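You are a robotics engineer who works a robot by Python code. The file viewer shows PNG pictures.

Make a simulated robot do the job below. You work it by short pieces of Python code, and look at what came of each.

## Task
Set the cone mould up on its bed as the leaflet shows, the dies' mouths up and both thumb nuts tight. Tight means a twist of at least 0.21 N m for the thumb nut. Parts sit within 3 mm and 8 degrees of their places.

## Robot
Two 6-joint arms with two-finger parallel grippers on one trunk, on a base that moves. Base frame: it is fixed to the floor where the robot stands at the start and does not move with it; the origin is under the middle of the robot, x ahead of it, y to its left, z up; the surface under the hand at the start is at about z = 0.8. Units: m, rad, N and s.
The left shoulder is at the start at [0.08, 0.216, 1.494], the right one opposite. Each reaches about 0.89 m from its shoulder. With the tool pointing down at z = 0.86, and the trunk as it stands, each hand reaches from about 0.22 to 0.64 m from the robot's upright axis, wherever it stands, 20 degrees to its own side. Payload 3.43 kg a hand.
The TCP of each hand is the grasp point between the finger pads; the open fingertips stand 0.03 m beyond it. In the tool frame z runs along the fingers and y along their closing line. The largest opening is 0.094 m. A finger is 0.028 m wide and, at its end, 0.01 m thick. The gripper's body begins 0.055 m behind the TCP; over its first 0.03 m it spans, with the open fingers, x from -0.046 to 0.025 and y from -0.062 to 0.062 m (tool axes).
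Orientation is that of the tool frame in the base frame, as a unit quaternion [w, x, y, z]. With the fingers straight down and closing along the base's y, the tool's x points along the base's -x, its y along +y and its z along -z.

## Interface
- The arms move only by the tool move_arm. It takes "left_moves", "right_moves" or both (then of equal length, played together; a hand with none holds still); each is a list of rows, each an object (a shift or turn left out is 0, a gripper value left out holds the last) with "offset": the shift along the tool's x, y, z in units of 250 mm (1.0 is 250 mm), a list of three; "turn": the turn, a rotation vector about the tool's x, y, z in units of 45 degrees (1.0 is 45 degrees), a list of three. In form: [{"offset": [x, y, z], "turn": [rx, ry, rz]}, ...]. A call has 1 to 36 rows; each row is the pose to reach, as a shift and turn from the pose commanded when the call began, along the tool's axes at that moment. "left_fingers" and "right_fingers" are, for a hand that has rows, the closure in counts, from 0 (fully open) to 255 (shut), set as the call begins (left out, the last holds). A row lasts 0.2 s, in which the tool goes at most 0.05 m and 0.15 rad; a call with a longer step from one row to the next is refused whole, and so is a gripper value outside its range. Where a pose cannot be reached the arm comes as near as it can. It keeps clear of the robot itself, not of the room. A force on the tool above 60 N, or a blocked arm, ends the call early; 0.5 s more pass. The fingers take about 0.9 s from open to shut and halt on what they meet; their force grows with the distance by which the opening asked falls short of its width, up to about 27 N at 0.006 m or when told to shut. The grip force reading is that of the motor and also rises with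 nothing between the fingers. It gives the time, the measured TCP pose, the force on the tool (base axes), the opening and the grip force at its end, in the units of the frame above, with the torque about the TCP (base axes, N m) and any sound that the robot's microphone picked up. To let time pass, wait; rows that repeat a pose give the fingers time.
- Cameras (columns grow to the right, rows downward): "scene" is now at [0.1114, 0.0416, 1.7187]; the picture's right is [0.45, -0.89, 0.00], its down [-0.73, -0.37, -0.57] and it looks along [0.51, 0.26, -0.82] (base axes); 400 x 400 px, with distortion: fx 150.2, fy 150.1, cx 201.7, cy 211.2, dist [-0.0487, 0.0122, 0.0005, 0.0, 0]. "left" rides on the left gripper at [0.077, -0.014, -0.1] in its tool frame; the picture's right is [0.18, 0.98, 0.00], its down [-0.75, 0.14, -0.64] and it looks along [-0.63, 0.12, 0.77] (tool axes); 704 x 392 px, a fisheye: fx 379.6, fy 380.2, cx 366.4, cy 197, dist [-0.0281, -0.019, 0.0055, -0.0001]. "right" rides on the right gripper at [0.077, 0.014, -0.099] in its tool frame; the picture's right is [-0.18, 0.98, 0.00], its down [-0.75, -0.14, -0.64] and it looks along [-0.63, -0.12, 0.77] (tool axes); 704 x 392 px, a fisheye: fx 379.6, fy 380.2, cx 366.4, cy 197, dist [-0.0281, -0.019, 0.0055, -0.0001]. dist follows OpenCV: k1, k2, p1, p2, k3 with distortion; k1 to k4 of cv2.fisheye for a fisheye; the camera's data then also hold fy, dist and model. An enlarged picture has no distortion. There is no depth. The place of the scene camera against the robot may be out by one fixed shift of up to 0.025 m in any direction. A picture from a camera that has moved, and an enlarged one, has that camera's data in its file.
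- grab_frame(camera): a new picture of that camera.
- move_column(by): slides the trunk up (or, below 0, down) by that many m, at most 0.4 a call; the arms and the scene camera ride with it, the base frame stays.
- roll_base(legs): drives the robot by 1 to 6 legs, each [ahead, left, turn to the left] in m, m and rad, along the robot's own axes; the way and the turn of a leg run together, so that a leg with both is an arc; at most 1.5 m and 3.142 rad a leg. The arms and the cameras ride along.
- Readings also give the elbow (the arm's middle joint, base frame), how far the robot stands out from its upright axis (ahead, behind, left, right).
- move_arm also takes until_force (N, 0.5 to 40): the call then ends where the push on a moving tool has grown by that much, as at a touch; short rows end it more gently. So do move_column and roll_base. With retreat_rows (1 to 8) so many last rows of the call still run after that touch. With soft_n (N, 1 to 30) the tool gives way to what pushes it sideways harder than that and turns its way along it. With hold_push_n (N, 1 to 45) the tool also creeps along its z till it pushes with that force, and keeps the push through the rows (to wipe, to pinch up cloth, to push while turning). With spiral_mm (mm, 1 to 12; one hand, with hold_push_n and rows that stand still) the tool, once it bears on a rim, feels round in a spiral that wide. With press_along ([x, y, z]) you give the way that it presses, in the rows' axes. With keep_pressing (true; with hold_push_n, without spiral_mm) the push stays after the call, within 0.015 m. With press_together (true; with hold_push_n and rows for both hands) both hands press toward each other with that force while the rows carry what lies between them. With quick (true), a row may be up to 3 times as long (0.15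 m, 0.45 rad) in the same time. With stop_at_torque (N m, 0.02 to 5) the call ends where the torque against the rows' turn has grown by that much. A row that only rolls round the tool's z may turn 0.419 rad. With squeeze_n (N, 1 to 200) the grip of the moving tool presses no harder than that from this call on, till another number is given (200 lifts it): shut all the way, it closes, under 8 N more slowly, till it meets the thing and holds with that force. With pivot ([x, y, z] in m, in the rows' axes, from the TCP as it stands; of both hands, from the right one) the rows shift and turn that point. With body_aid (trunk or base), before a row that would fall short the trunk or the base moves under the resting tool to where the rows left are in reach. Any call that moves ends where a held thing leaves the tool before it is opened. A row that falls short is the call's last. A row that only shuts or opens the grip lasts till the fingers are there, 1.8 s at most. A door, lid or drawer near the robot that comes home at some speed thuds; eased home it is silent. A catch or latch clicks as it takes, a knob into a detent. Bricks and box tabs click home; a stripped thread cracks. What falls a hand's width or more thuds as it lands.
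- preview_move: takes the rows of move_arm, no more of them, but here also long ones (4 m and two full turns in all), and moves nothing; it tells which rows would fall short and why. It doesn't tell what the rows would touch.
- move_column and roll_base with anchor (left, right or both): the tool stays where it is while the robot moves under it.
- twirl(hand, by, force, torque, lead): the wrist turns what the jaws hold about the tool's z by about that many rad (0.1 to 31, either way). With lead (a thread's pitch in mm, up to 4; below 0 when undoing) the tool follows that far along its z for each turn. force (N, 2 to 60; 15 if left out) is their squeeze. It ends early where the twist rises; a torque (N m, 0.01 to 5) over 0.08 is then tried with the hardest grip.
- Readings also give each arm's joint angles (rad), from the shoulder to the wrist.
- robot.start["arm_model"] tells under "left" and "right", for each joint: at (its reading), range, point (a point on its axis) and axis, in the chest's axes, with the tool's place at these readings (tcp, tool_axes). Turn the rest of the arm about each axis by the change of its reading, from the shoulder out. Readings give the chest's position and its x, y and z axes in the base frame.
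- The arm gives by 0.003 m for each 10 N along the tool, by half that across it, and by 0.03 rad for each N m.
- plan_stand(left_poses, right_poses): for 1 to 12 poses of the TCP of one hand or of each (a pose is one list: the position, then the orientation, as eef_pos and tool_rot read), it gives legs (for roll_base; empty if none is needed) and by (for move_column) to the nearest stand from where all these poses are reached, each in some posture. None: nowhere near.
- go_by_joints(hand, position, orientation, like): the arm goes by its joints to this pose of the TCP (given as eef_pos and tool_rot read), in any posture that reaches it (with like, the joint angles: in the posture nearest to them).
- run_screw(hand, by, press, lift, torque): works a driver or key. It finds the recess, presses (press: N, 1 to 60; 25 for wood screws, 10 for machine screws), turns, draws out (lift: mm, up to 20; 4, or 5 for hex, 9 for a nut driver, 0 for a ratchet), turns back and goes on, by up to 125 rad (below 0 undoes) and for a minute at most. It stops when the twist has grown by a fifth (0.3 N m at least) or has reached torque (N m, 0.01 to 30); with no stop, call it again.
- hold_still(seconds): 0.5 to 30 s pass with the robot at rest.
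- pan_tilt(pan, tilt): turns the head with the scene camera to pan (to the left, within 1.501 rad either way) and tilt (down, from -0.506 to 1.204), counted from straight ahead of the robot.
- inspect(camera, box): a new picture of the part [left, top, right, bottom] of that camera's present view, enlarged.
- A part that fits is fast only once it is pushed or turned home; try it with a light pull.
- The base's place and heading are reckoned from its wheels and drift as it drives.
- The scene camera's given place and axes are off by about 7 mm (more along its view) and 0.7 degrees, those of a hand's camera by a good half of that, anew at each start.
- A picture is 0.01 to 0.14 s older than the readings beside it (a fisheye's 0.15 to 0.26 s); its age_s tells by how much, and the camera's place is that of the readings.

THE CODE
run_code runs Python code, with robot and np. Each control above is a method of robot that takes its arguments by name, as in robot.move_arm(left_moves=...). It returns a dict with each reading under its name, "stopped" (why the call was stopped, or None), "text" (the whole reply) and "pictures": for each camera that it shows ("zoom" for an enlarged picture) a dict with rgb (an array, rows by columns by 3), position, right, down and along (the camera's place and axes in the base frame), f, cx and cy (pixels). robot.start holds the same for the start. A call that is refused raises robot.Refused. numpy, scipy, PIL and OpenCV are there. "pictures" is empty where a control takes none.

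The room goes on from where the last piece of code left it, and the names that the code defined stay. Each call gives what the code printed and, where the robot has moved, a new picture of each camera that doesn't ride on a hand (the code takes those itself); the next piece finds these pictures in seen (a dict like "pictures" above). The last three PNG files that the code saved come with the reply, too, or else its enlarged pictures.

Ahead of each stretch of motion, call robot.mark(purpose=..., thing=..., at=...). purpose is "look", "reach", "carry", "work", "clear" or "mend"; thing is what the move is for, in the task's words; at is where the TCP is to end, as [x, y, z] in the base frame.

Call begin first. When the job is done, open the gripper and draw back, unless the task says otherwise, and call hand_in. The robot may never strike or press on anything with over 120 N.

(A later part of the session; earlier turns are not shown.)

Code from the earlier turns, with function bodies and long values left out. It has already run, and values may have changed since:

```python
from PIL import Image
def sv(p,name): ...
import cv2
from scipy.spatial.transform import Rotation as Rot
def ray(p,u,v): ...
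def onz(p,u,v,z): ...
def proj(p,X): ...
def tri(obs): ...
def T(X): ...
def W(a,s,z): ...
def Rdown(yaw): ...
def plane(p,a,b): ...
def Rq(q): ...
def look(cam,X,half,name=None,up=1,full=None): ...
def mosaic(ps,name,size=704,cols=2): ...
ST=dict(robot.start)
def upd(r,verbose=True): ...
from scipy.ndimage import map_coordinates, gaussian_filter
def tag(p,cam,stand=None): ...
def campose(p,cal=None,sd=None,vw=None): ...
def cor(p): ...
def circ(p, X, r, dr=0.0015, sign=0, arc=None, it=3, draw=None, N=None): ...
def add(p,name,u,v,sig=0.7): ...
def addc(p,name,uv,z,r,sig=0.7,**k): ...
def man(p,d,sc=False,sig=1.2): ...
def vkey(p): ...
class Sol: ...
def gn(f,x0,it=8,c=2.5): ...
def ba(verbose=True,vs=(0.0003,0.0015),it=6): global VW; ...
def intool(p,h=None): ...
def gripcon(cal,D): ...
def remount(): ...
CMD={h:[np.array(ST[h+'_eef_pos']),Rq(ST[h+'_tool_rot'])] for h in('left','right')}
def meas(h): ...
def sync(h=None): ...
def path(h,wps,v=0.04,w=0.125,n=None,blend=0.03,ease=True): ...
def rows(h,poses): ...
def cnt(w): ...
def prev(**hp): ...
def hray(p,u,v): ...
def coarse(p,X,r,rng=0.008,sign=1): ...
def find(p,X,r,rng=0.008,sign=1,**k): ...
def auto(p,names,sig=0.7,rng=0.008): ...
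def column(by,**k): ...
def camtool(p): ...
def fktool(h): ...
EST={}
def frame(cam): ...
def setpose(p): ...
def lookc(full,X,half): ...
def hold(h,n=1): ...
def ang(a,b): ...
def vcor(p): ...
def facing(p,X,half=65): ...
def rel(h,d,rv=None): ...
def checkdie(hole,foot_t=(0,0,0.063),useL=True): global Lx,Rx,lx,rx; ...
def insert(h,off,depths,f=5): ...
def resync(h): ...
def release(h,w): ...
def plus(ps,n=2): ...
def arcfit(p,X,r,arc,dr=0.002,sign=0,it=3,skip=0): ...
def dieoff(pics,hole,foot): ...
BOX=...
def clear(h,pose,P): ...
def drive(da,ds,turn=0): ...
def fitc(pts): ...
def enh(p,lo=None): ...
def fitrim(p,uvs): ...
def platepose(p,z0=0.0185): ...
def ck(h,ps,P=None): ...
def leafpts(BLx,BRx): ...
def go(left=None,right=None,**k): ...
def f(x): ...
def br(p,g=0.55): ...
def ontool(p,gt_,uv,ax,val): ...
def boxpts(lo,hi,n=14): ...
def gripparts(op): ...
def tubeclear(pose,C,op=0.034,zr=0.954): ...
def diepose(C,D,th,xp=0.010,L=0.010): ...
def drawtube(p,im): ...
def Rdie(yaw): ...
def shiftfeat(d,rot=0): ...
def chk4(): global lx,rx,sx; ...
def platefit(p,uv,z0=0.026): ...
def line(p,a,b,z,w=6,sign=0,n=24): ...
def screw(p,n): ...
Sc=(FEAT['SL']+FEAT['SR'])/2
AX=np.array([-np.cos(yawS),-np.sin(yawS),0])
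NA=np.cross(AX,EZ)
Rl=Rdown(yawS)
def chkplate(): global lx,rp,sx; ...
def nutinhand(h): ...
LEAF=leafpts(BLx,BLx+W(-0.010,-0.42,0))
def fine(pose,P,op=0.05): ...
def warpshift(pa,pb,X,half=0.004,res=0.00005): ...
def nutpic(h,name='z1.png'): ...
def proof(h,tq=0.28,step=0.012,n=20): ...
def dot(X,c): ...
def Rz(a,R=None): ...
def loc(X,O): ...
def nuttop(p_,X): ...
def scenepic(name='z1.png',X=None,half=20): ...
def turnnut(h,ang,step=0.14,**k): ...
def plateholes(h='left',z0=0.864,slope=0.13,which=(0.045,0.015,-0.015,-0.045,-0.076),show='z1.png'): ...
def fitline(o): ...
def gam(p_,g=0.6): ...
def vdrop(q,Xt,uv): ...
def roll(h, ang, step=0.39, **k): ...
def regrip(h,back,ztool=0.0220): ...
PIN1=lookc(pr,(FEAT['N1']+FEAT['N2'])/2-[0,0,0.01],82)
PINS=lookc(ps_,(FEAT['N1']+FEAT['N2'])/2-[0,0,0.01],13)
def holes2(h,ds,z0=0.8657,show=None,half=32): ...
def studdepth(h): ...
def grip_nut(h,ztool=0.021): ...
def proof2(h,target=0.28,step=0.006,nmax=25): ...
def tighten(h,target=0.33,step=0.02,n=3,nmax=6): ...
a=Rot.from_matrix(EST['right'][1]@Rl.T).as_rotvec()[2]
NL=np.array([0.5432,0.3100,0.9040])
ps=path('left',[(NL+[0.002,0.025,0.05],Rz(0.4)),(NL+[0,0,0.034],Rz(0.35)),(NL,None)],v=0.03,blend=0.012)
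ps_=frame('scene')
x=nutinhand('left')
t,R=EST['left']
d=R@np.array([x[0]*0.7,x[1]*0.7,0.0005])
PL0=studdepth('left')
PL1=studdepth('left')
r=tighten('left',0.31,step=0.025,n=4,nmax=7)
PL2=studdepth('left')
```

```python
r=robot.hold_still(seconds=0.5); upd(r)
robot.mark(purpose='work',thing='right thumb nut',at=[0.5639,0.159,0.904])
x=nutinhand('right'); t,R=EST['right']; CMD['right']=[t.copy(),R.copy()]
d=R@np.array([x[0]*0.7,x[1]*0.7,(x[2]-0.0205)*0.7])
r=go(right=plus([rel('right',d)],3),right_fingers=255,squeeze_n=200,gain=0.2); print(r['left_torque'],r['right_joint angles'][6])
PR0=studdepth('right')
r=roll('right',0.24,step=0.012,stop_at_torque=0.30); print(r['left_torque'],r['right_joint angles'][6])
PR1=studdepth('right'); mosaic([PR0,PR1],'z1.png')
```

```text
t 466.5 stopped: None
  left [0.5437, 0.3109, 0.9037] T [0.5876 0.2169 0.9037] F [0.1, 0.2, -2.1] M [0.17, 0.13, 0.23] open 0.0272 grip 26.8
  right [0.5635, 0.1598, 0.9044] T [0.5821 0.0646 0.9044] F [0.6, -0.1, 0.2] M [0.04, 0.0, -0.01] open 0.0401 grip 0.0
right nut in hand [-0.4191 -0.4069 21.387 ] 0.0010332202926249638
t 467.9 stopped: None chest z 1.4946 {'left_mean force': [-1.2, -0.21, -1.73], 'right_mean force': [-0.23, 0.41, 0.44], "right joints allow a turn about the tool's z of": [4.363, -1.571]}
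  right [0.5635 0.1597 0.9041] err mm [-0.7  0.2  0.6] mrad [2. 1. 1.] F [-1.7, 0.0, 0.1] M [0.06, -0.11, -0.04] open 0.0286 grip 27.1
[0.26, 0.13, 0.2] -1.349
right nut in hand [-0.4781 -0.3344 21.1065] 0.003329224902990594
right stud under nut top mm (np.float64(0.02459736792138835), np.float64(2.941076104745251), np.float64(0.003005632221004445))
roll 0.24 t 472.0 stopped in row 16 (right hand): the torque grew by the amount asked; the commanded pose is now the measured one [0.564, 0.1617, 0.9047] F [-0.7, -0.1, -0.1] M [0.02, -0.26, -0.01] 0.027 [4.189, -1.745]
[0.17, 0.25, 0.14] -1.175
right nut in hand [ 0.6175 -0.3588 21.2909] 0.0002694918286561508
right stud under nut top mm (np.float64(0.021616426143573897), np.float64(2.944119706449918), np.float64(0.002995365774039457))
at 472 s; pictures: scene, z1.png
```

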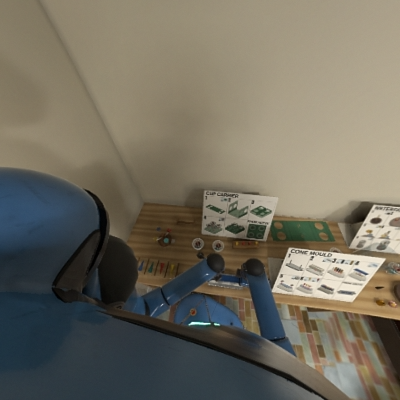

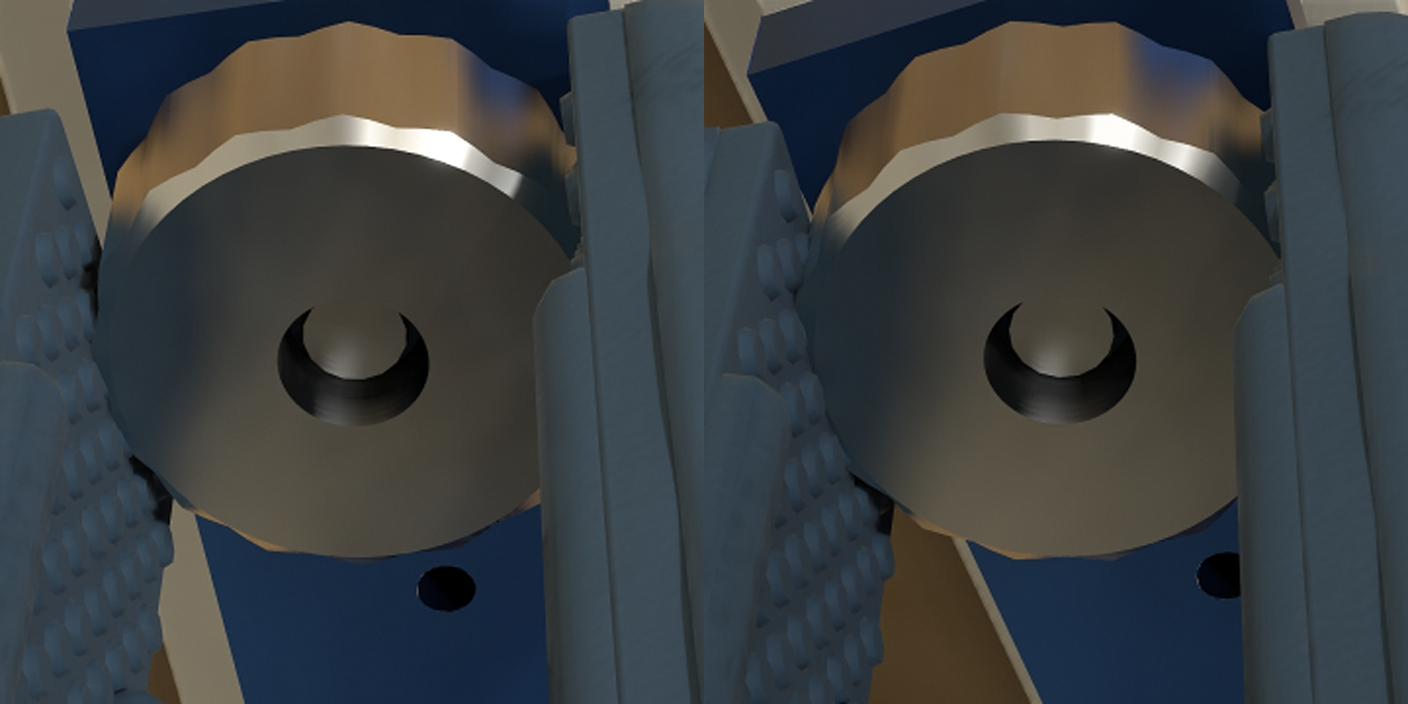

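```python
robot.mark(purpose='work',thing='left thumb nut',at=NL.tolist())
PL1=studdepth('left'); m0=ST['left_torque'][2]; print(m0,ST['left_joint angles'][6])
r=roll('left',0.2,step=0.012,stop_at_torque=max(0.33-m0,0.1)); print(r['left_joint angles'][6])
PL2=studdepth('left'); mosaic([PL1,PL2],'z1.png')
```

```text
left nut in hand [-1.8149  0.1874 21.6117] 0.0017988448311506873
left stud under nut top mm (np.float64(0.06274491174650662), np.float64(2.7305176462962293), np.float64(0.0030443955728627096))
0.14 -1.557
roll 0.2 t 473.0 stopped in row 3 (left hand): the torque grew by the amount asked; the commanded pose is now the measured one [0.5438, 0.3108, 0.904] F [0.8, -0.6, -0.4] M [0.13, 0.12, -0.15] 0.0272 [1.396, -4.538]
-1.567
left nut in hand [-1.767   0.1776 21.5168] 0.0005158541058415851
left stud under nut top mm (np.float64(0.04557281156109179), np.float64(2.71612223559897), np.float64(0.003028038361436397))
at 473 s; pictures: scene, z1.png
```

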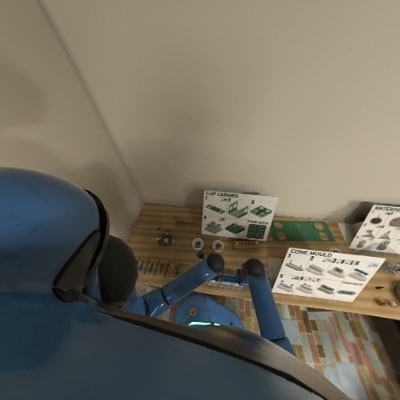

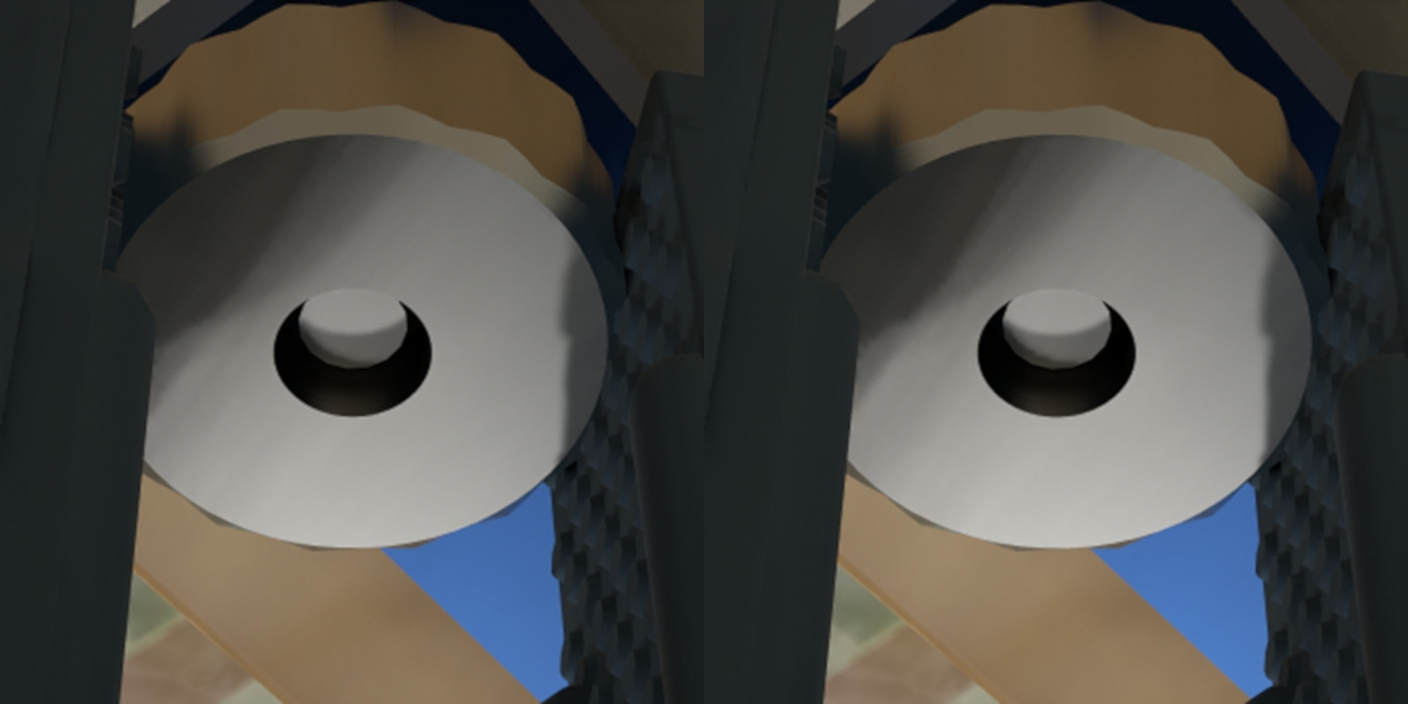

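```python
m0=ST['left_torque'][2]
r=roll('left',0.36,step=0.015,stop_at_torque=0.43-m0); print(r['left_joint angles'][6],[ (k,r[k]) for k in r if 'sound' in k or 'hear' in k])
PL3=studdepth('left'); mosaic([PL2,PL3],'z1.png')
```

```text
roll 0.36 t 478.5 None [0.5433, 0.3107, 0.9029] F [0.0, -1.7, 3.2] M [-0.14, -0.05, 0.47] 0.0274 [1.047, -4.887]
-1.911 []
left nut in hand [-2.2404  0.266  21.6303] 0.009995832361114985
left stud under nut top mm (np.float64(0.6203012004281812), np.float64(3.363288165487684), np.float64(0.0035407643606617037))
at 479 s; pictures: scene, z1.png
```

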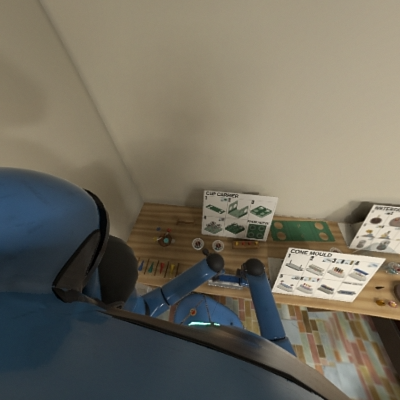

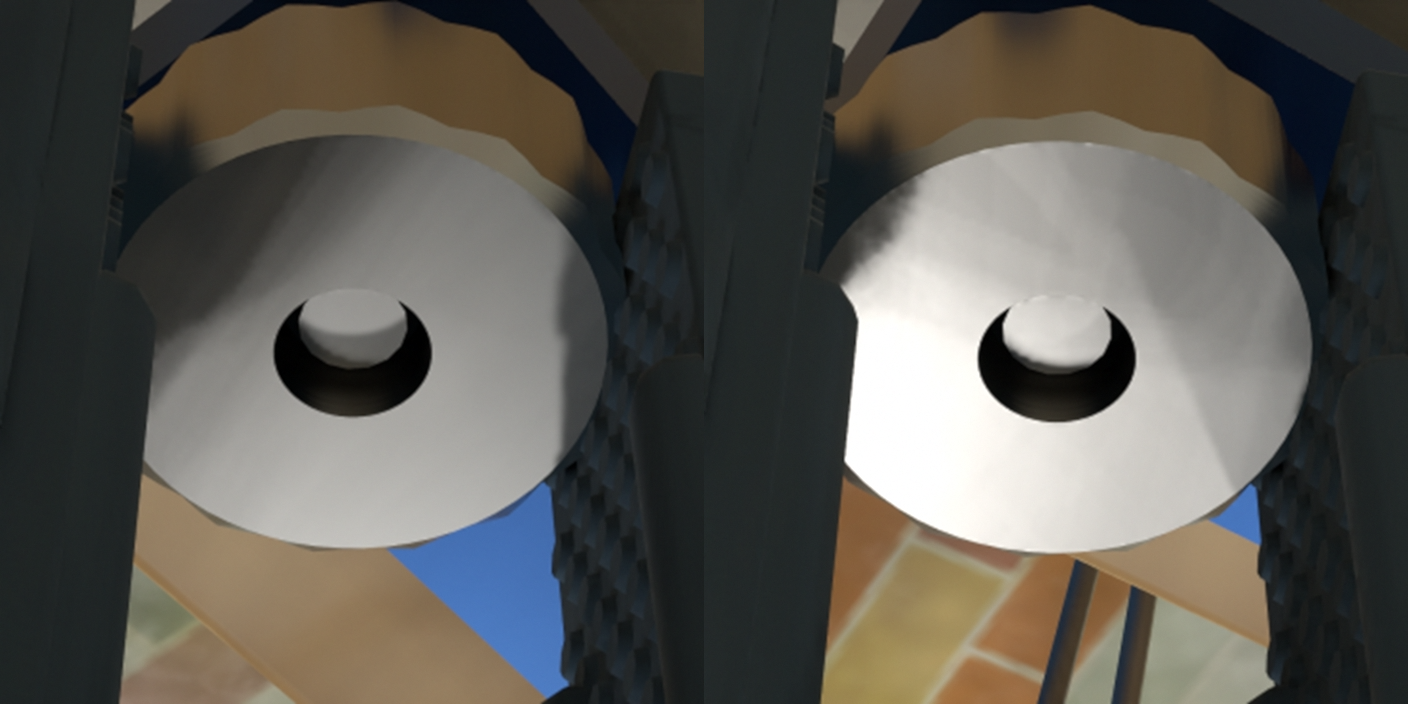

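```python
robot.mark(purpose='clear',thing='left thumb nut',at=[0.62,0.52,1.0])
resync('left'); release('left',0.05); resync('left')
p0=CMD['left'][0]
ps=path('left',[(p0+[0,0.003,0.035],None),(p0+[0.03,0.06,0.08],Rz(-0.9)),([0.62,0.52,1.0],Rz(-0.2))],blend=0.015)
r=go(left=ps)
robot.mark(purpose='work',thing='right thumb nut',at=[0.5639,0.159,0.904])
m0=r['right_torque'][2]; print(m0,r['right_joint angles'][6]); PR1=studdepth('right')
r=roll('right',0.24,step=0.015,stop_at_torque=0.40-m0); print(r['right_joint angles'][6],[ (k,r[k]) for k in r if 'sound' in k or 'hear' in k])
PR2=studdepth('right'); mosaic([PR1,PR2],'z1.png'); z=scenepic('z2.png')
```

```text
t 480.5 stopped: None chest z 1.4946 {'left_mean force': [-0.07, -0.35, 0.59], 'right_mean force': [-0.27, -0.02, 0.46], "left joints allow a turn about the tool's z of": [1.047, -4.887]}
  left [0.5434 0.3106 0.9027] err mm [-0.8 -0.9 -0.6] mrad [ 1.  1. -1.] F [0.5, 0.5, 0.1] M [0.02, -0.01, 0.01] open 0.0505 grip 0.0
t 483.5 stopped: None chest z 1.4946 {"left joints allow a turn about the tool's z of": [1.047, -4.712]}
  left [0.6232 0.5192 1.0004] err mm [ 3.2 -0.8  0.4] mrad [  0.   0. -14.] F [0.0, 0.0, -0.7] M [0.05, 0.01, -0.01] open 0.0505 grip 0.0
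0.03 -1.175
right nut in hand [ 0.5543 -0.3616 20.9988] 0.011804570973822717
right stud under nut top mm (np.float64(0.03226825845698781), np.float64(2.941342670991362), np.float64(0.003013412549589984))
roll 0.24 t 484.6 stopped in row 3 (right hand): the torque grew by the amount asked; the commanded pose is now the measured one [0.564, 0.1617, 0.9043] F [0.1, -0.8, 0.2] M [-0.06, 0.13, -0.05] 0.0271 [4.014, -1.745]
-1.157 []
right nut in hand [ 0.5683 -0.3878 21.1206] 0.019736123895800536
right stud under nut top mm (np.float64(0.02752943494488576), np.float64(2.9361280968339663), np.float64(0.0030096728276556555))
at 485 s; pictures: scene, z1.png, z2.png
```

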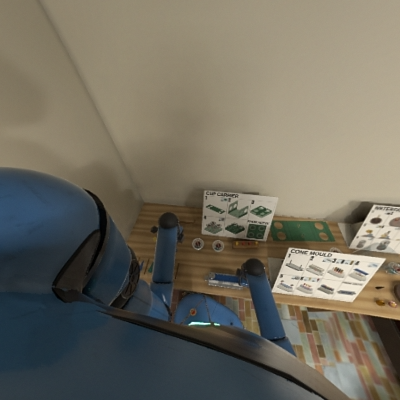

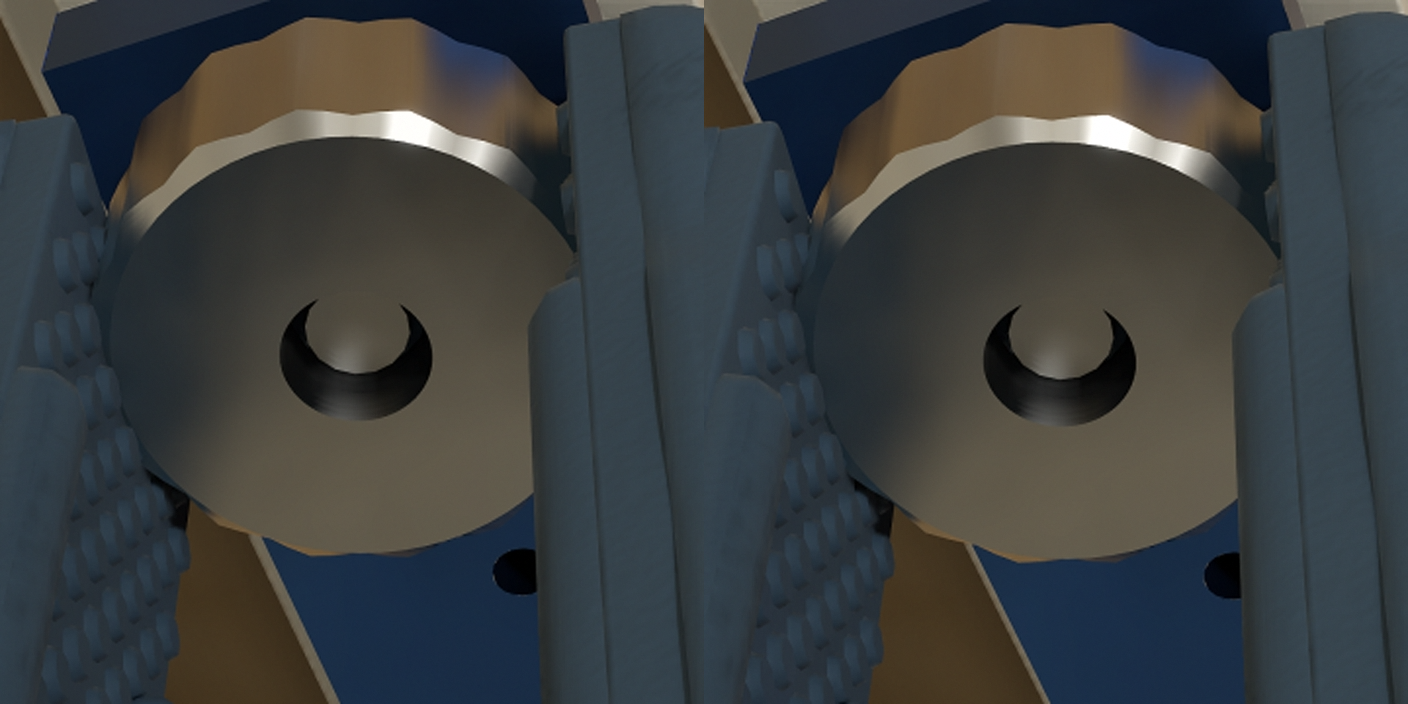

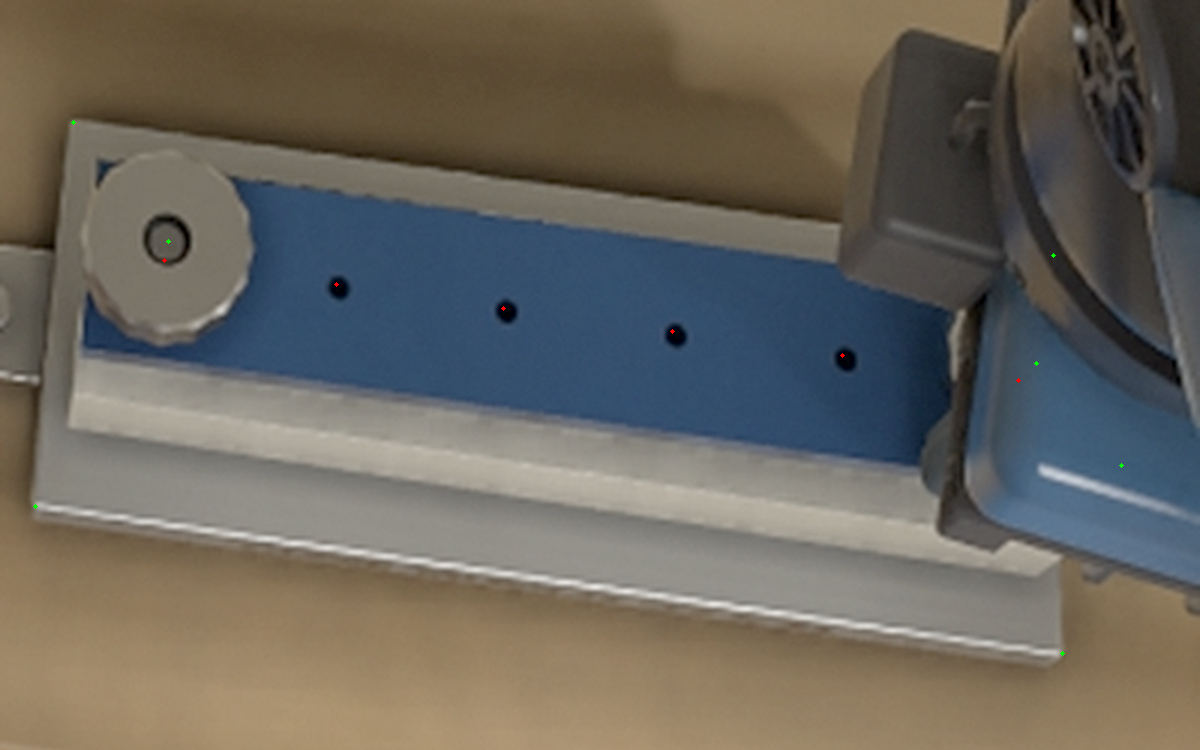

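```python
r=tighten('right',0.36,step=0.02,n=3,nmax=2)
PR3=studdepth('right'); mosaic([PR2,PR3],'z1.png')
```

```text
0 485.9 None Mz 0.37 j7 -1.11 [0.4, -0.2, 1.0] 0.0275 []
right nut in hand [ 1.0144 -0.3563 20.9206] 0.0013700508729938554
right stud under nut top mm (np.float64(0.03537237999925915), np.float64(2.9671094845517545), np.float64(0.0030175379210821605))
at 486 s; pictures: scene, z1.png
```

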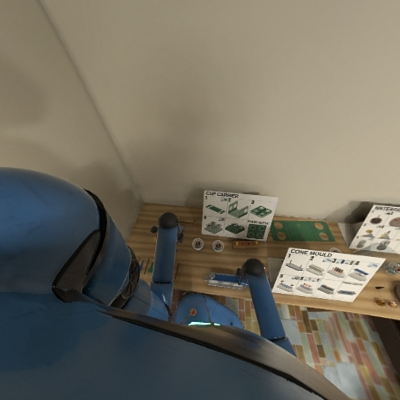

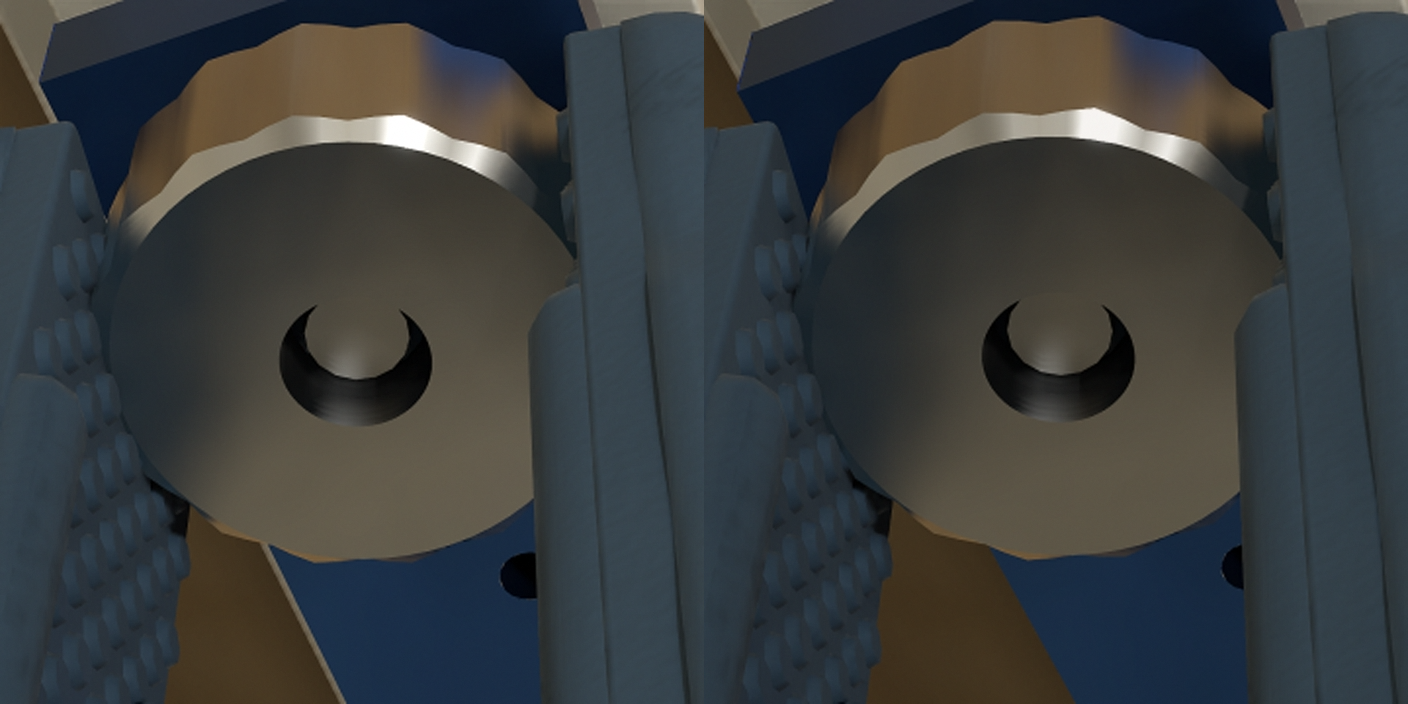

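```python
k=400/704; PN=[]
for (u,v),(us,vs) in zip(((421,222),(369,368),(329,481),(296,577)),((119,318),(287,318),(454,318),(622,318))):
    qs=cor(PINS); qs=dict(qs,position=qs['position']-[0.0025,0,0])
    X=tri([(cor(PIN1),u,v),(qs,us*k,vs*k)]); print(X); PN.append(np.array(X[0] if isinstance(X,tuple) else X))
PN=np.array(PN); print([T(x) for x in PN], np.linalg.norm(np.diff(PN,axis=0),axis=1))
for (u,v),(us,vs) in zip(((303,161),(203,600),(232,157),(470,103)),((32,430),(697,430),(12,480),(13,276))):
    X=tri([(cor(PIN1),u,v),(qs,us*k,vs*k)]); print('holder',X)
for u,v in ((0,183),(703,262)): print('leaflet foot',T(onz(qs,u*k,v*k,0.802)))
```

```text
(array([0.7695, 0.2095, 0.853 ]), [0.0, 0.0])
(array([0.7805, 0.1711, 0.8518]), [0.0003, 0.0003])
(array([0.7916, 0.1328, 0.8506]), [0.0005, 0.0005])
(array([0.8008, 0.0943, 0.8526]), [0.0, 0.0])
[array([0.7935, 0.0796, 0.853 ]), array([0.7981, 0.0399, 0.8518]), array([0.8027, 0.0003, 0.8506]), array([ 0.8054, -0.0391,  0.8526])] [0.04   0.0399 0.0395]
holder (array([0.7448, 0.2233, 0.8336]), [0.0002, 0.0002])
holder (array([0.7862, 0.0715, 0.8347]), [0.0009, 0.0009])
holder (array([0.7424, 0.2235, 0.8066]), [0.0002, 0.0002])
holder (array([0.7832, 0.2336, 0.8329]), [0.0002, 0.0002])
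leaflet foot [0.8505 0.0992 0.802 ]
leaflet foot [ 0.8459 -0.0778  0.802 ]
at 486 s; pictures: none, as the robot has not moved
```

```python
PN[:,2]=0.852; e=(PN[3]-PN[0])/3; m=PN.mean(0); PN=np.array([m+e*(i-1.5) for i in range(4)])
Rp=Rz(3.14)
def minclear(h,ps): 
    c=np.array([clear(h,p_,LEAF)[0] for p_ in ps]); return np.round(c.min(0),3)
resync('right'); keep=list(CMD['right'])
for i,d in ((1,0.045),(0,0.015),(3,-0.015),(2,-0.045)):
    G=PN[i]+[0,0,0.016]; Hh=Sc+AX*d; Hh[2]=0.94
    CMD['right']=[G,Rp]
    ps=path('right',[(G+[0,0,0.06],None),(Hh+[0,0,0.01],None),(Hh,None)],v=0.015,blend=0.015)
    ps2=path('right',[(G+[0,0,0.06],None),(W(0.765,0.055,0.94),None),(Hh+[0,0,0.01],None),(Hh,None)],v=0.015,blend=0.015)
    print(i,minclear('right',ps),minclear('right',ps2),clear('right',(G,Rp),LEAF))
CMD['right']=keep
print(BOX)
```

```text
1 [0.138 0.128 0.166 0.07  0.111] [0.137 0.128 0.163 0.063 0.111] (array([0.1465, 0.1282, 0.1812, 0.0954, 0.1105]), np.float64(5.597607012535482e-13))
0 [0.174 0.164 0.197 0.096 0.142] [0.148 0.137 0.167 0.064 0.14 ] (array([0.1808, 0.1637, 0.2112, 0.1178, 0.1415]), np.float64(2.093876684618019e-12))
3 [0.071 0.067 0.106 0.013 0.054] [0.074 0.072 0.114 0.043 0.054] (array([0.092 , 0.0721, 0.1368, 0.0822, 0.0528]), np.float64(1.3698992244816117e-11))
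2 [0.101 0.094 0.129 0.028 0.081] [0.103 0.096 0.137 0.053 0.081] (array([0.1157, 0.0961, 0.1555, 0.0826, 0.0803]), np.float64(9.779339124389408e-13))
[((-0.046, -0.049, -0.13), (0.028, 0.049, -0.055)), ((-0.04, -0.04, -0.205), (0.04, 0.04, -0.13)), ((-0.016, -0.04, -0.055), (0.016, 0.04, 0.03))]
at 486 s; pictures: none, as the robot has not moved
```

```python
robot.mark(purpose='clear',thing='right thumb nut',at=[0.564,0.161,0.94])
resync('right'); release('right',0.038); resync('right')
def pintop(h,X,half=36,name=None):
    F_=frame(h); p_=lookc(F_,X,half); return p_
def to_pin(i,xo):
    G=PN[i]+[0,0,0.016]-Rp@np.array([xo,0,0]); p0=CMD['right'][0]
    robot.mark(purpose='reach',thing=('yellow','red','red','yellow')[i]+' pin',at=G.tolist())
    wp=[([p0[0],p0[1],0.945],None)]
    if i>=2: wp.append((W(0.755,0.07,0.945),Rp))
    wp+=[(G+[0,0,0.062],Rp),(G+[0,0,0.024],None)]
    ps=path('right',wp,blend=0.018); mc=minclear('right',ps); assert mc.min()>0.03,mc
    r=go(right=plus(ps,2))
    p_=pintop('right',PN[i]); return p_
p=to_pin(1,-0.004); sv(p,'z1.png'); sv(frame('right'),'z2.png')
```

```text
t 487.1 stopped: None chest z 1.4946 {'left_mean force': [-0.07, -0.08, -0.07], 'right_mean force': [-0.45, 0.59, 0.75], "right joints allow a turn about the tool's z of": [4.014, -1.92]}
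  right [0.5642 0.1602 0.902 ] err mm [ 0.5 -1.1 -1.8] mrad [ -1.  -2. -11.] F [-0.8, -0.4, 0.0] M [0.04, -0.05, 0.03] open 0.0383 grip 0.1
t 489.7 stopped: None chest z 1.4946 {'left_mean force': [-0.22, 0.12, 0.18], 'right_mean force': [0.14, 0.26, -0.26], "right joints allow a turn about the tool's z of": [4.363, -1.396]}
  right [0.7823 0.168  0.8895] err mm [ 1.4  0.8 -2.5] mrad [-7. -5.  0.] F [0.5, 0.2, -1.1] M [0.01, 0.01, 0.03] open 0.0383 grip 0.0
at 490 s; pictures: scene, z1.png, z2.png
```

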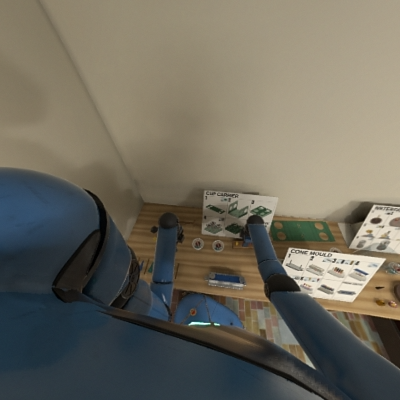

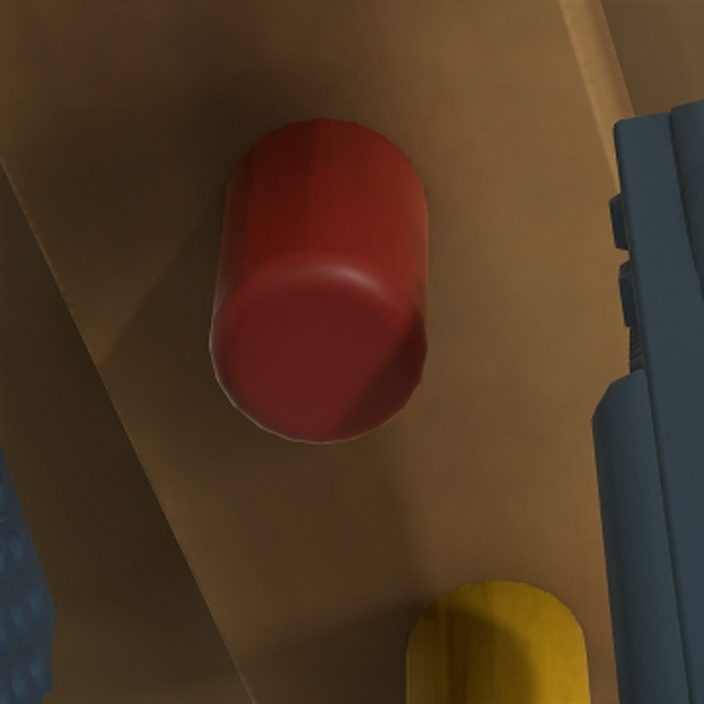

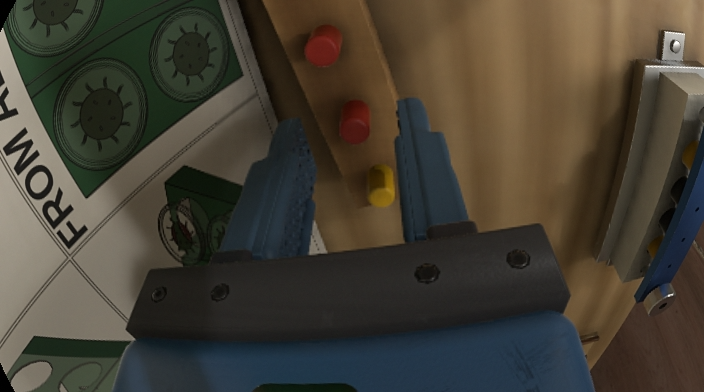

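```python
def headfit(p_,X,r=0.0065,far=True,rng=0.005,dbg=None,half=80):
    q=cor(p_); c=q['position']; b=(X-c); a0=np.degrees(np.arctan2(b[1],b[0]))+(0 if far else 180)
    g=gaussian_filter(p_['rgb'].astype(float),(2,2,0)); g=g/ (g.sum(2,keepdims=True)+30)
    an=np.radians(np.arange(a0-half,a0+half,5)); D=np.stack([np.cos(an),np.sin(an),0*an],1); best=(-1,None)
    def samp(P): uv=proj(q,P); return np.stack([map_coordinates(g[...,k],[uv[:,1],uv[:,0]],order=1,mode='nearest') for k in range(3)],1)
    for dx in np.arange(-rng,rng+1e-6,0.0004):
        for dy in np.arange(-rng,rng+1e-6,0.0004):
            Y=X+[dx,dy,0]; s=np.sqrt(np.linalg.norm(samp(Y+D*(r-0.0005))-samp(Y+D*(r+0.0005)),axis=1)).mean()
            if s>best[0]: best=(s,Y)
    return circ(p_,best[1],r,dr=0.0007,arc=(a0-half,a0+half),draw=dbg)
F_=frame('right'); ims=[]; tops=[]
for i in (0,1,2):
    p_=lookc(F_,PN[i],36); dbg=p_['rgb'].copy()
    uv,X,rr,res=headfit(p_,PN[i]-[0,0,0.001],dbg=dbg); tops.append(X)
    uv,Xb,rb,resb=headfit(p_,X-[0,0,0.017],far=False,dbg=dbg,rng=0.002); print(i,X,rr,res,(Xb-X)*1e3,rb,resb); ims.append(dbg)
print(np.linalg.norm(np.diff(tops,axis=0),axis=1),cor(p_)['position'],EST['right'][0]); mosaic(ims,'z1.png',size=470,cols=3)
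```

```text
0 [0.7722 0.2094 0.851 ] 0.006807009185885432 0.038654777885107405 [  0.0089  -1.3179 -17.    ] 0.006892954084678519 0.020231239590814097
1 [0.7829 0.1708 0.851 ] 0.006820631017078103 0.04170370403695561 [ -0.1621  -0.7846 -17.    ] 0.006889111353474919 0.01997795815723933
2 [0.7934 0.1324 0.851 ] 0.006886977561986681 0.04104207812255945 [ -0.1848  -0.4099 -17.    ] 0.006888609253178852 0.019954175131997424
[0.04   0.0398] [0.7724 0.0863 0.9971] [0.7822 0.1684 0.8905]
at 490 s; pictures: z1.png
```

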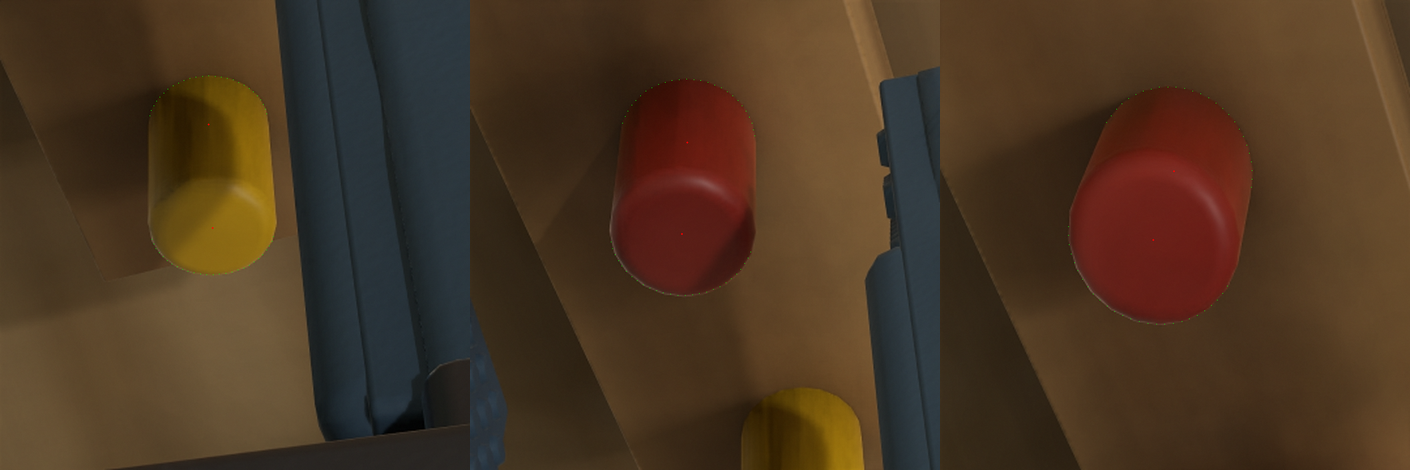

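```python
sh=np.mean([tops[i]-PN[i] for i in range(3)],0); sh[2]=0; PN=PN+sh
def take_pin(i,xo):
    F_=frame('right'); p_=lookc(F_,PN[i],36); uv,X,rr,res=headfit(p_,PN[i]-[0,0,0.001],r=0.0068); print('head',X,rr,res); assert res<0.12 and abs(rr-0.00685)<0.0004
    CMD['right']=list(EST['right']); G=X+[0,0,0.0175]-Rp@np.array([xo,-0.0003,0])
    r=go(right=plus(path('right',[(G,Rp)],v=0.012),1),right_fingers=cnt(0.030))
    assert abs(r['right_contact_force'][2])<4
    r=go(right=hold('right',3),right_fingers=255,squeeze_n=14,gain=0.2)
    assert 0.010<r['right_opening']<0.016
    return r
r=take_pin(1,-0.004)
Hh=Sc+AX*0.045; Hh[2]=0.903
robot.mark(purpose='carry',thing='red pin',at=Hh.tolist())
r=go(right=plus([rel('right',[0,0,z_*1e-3]) for z_ in (4,12,24,38,50,56)],2))
F_=frame('right'); t,R=EST['right']; p=lookc(F_,t+R@[-0.004,0,0.04],55); sv(p,'z1.png')
```

```text
head [0.7829 0.1708 0.851 ] 0.006812073297727148 0.03990921532409436
t 490.8 stopped: None chest z 1.4946 {"right joints allow a turn about the tool's z of": [4.363, -1.396]}
  right [0.7834 0.1667 0.8696] err mm [ 0.3 -0.1  1.1] mrad [ 7.  2. -3.] F [0.1, -0.2, -0.1] M [0.01, 0.0, 0.0] open 0.0297 grip 0.0
t 492.6 stopped: None chest z 1.4946 {'left_mean force': [-0.12, -0.11, -0.25], 'right_mean force': [0.06, 0.07, -0.25], "right joints allow a turn about the tool's z of": [4.363, -1.396]}
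  right [0.7832 0.1665 0.8693] err mm [ 0.  -0.3  0.5] mrad [ 2.  1. -2.] F [0.2, -0.5, 0.1] M [0.01, 0.01, 0.0] open 0.0131 grip 13.0
t 494.3 stopped: None chest z 1.4946 {'left_mean force': [-0.13, -0.35, 0.05], 'right_mean force': [-0.23, 0.19, 0.2], "right joints allow a turn about the tool's z of": [4.363, -1.396]}
  right [0.7835 0.1663 0.926 ] err mm [ 0.3 -0.4  1.1] mrad [ 2.  1. -1.] F [0.9, 1.1, -0.8] M [0.01, 0.01, 0.02] open 0.0131 grip 12.8
at 494 s; pictures: scene, z1.png
```

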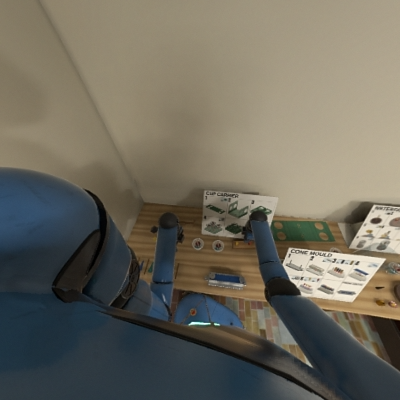

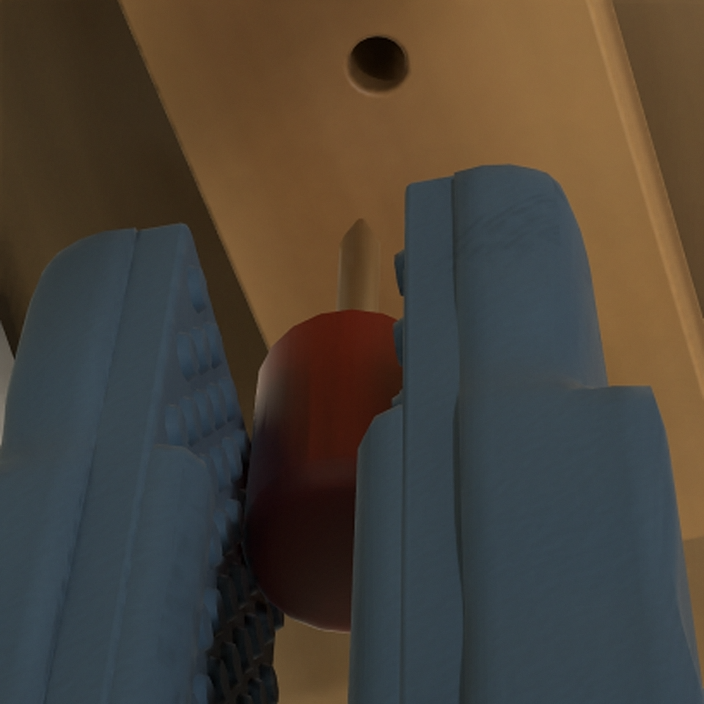

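```python
def raytool(p_,u,v):
    t,R=p_['tool']; o,d=ray(cor(p_),u,v); return R.T@(o-t),R.T@d
o,d=raytool(p,361,218)
for x_ in (-0.003,-0.0043,-0.0055): print((o+d*(x_-o[0])/d[0])*1e3)
def head_in_hand(p_,xo,z0=0.018):
    t,R=p_['tool']; dbg=p_['rgb'].copy(); X=t+R@[xo,-0.0003,z0]; a0=np.degrees(np.arctan2(-R[1,0],-R[0,0]))
    uv,Xt,rr,res=circ(p_,X,0.00683,dr=0.001,arc=(a0-85,a0-10),draw=dbg,it=2)
    uv,Xb,rb,resb=circ(p_,X+R@[0,0,0.0185],0.0069,dr=0.001,arc=(a0+150,a0+250),draw=dbg,it=2)
    print('top',R.T@(Xt-t)*1e3,rr,res,'bottom',R.T@(Xb-t)*1e3,rb,resb); return dbg
dbg=head_in_hand(p,-0.0043)
TIP=t+R@(o+d*(-0.0043-o[0])/d[0])
pl=frame('left'); print(proj(cor(pl),TIP)); zl=lookc(pl,TIP+[0,0,0.015],32); ps_=frame('scene'); zs=lookc(ps_,TIP+[0,0,0.015],10)
mosaic([dbg,gam(zl),gam(zs)],'z1.png',size=600,cols=3)
```

```text
[-3.      0.0807 60.4891]
[-4.3    -0.2363 63.0828]
[-5.5    -0.5288 65.4771]
top [-5.2151 -0.7722 18.0034] 0.006219748745906957 0.05753953941325159 bottom [-4.58   -0.2747 36.5012] 0.007009241818986335 0.020811291608411817
[[461.7877 340.9473]]
at 494 s; pictures: z1.png
```

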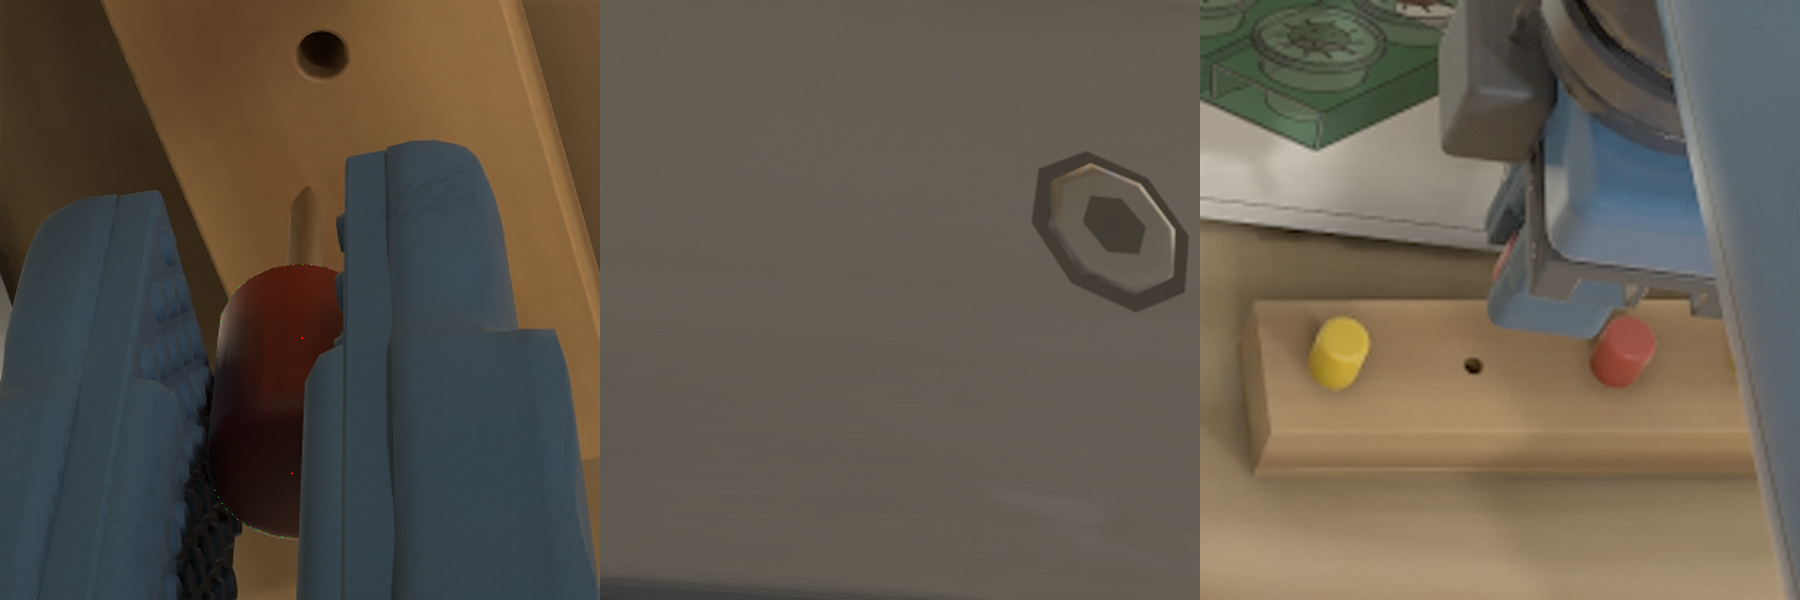

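```python
def hover_pin(d,tip,far=False):
    Hh=Sc+AX*(d-0.001)+NA*0.0003; Hh[2]=0.8665+0.009; G=Hh-Rp@tip; p0=CMD['right'][0]
    wp=[(W(0.755,0.07,0.955),None)] if far else [(p0+(G-p0)*[0.15,0.15,0]+[0,0,0.025],None)]
    ps=path('right',wp+[(G+[0,0,0.022]+NA*0.012,Rp),(G,None)],blend=0.014); mc=minclear('right',ps); assert mc.min()>0.03,mc
    return go(right=plus(ps,3))
def aim(d,tip,others):
    H=holes2('right',(d,)+tuple(others),z0=0.8665); t,R=EST['right']; F_=frame('right'); p_=lookc(F_,H[0],32); t2,R2=EST['right']
    off=t+R@tip-H[0]; print('tip - hole',loc(off,np.zeros(3)),Rot.from_matrix(R@Rp.T).as_rotvec())
    im=gam(p_,0.7).copy()
    for X,c in ((t2+R2@tip,(0,255,0)),(t2+R2@R.T@(H[0]-t),(255,0,0))):
        u,v=proj(cor(p_),X)[0]; cv2.circle(im,(int(u),int(v)),2,c,-1)
    Image.fromarray(im).save('z1.png'); CMD['right']=[t.copy(),R.copy()]; return off
tip=np.array([-0.0044,-0.00025,0.0633])
r=hover_pin(0.045,tip); off=aim(0.045,tip,(0.015,))
```

```text
t 497.0 stopped: None chest z 1.4946 {'left_mean force': [0.09, 0.06, -0.08], 'right_mean force': [-0.28, -0.19, -0.6], "right joints allow a turn about the tool's z of": [4.014, -1.92]}
  right [0.5459 0.271  0.9419] err mm [-1.  -2.6  3.1] mrad [ 4.  2. -3.] F [-0.1, 0.0, -0.3] M [-0.02, 0.02, 0.02] open 0.0131 grip 13.2
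  hole 0.045 [ 44.52   0.95 -13.2 ] 2.008 0.02
  hole 0.015 [ 14.55   0.95 -13.2 ] 2.011 0.02
  scale 1.0009494460925088 z 0.8663281971551688
tip - hole [-2.91 -2.35 11.82] [ 0.0035  0.0015 -0.0034]
at 497 s; pictures: scene, z1.png
```

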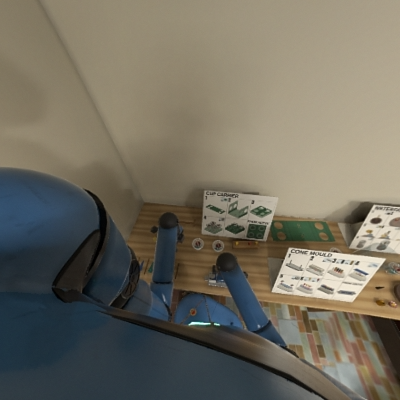

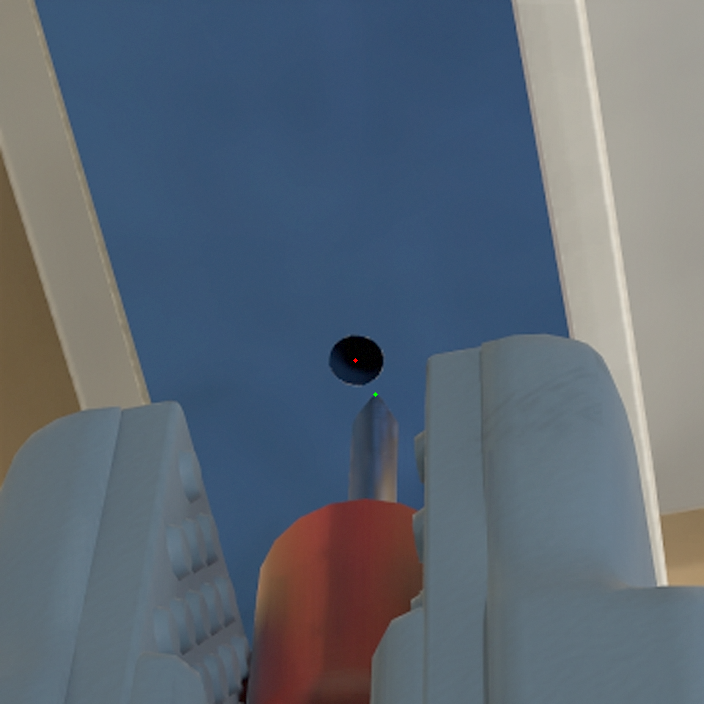

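```python
def aim2(d,tip,ref):
    H=holes2('right',(ref,),z0=0.8664); t,R=EST['right']; X=H[0]+AX*(d-ref); F_=frame('right'); p_=lookc(F_,X,32); t2,R2=EST['right']
    off=t+R@tip-X; print('tip - hole',loc(off,np.zeros(3)),Rot.from_matrix(R@Rp.T).as_rotvec())
    im=gam(p_,0.7).copy()
    for Y,c in ((t2+R2@tip,(0,255,0)),(t2+R2@R.T@(X-t),(255,0,0))):
        u,v=proj(cor(p_),Y)[0]; cv2.circle(im,(int(u),int(v)),2,c,-1)
    Image.fromarray(im).save('z1.png'); CMD['right']=[t.copy(),R.copy()]; return off
def approach(off,gap=0.003):
    d=-off+[0,0,gap]; return go(right=plus([rel('right',d*0.6),rel('right',d)],2))
approach(off); off=aim2(0.045,tip,0.015)
```

```text
t 497.9 stopped: None chest z 1.4946 {'left_mean force': [0.32, -0.03, 0.44], 'right_mean force': [-0.09, -0.02, -0.6], "right joints allow a turn about the tool's z of": [3.84, -1.92]}
  right [0.5476 0.2752 0.9326] err mm [ 0.1  1.1 -0. ] mrad [1. 0. 1.] F [-0.1, -0.3, -0.4] M [0.0, 0.04, -0.05] open 0.0131 grip 13.1
  hole 0.015 [ 14.67   0.56 -13.3 ] 2.005 0.02
tip - hole [1.67 0.11 2.74] [ 0.0037  0.0009 -0.0025]
at 498 s; pictures: scene, z1.png
```

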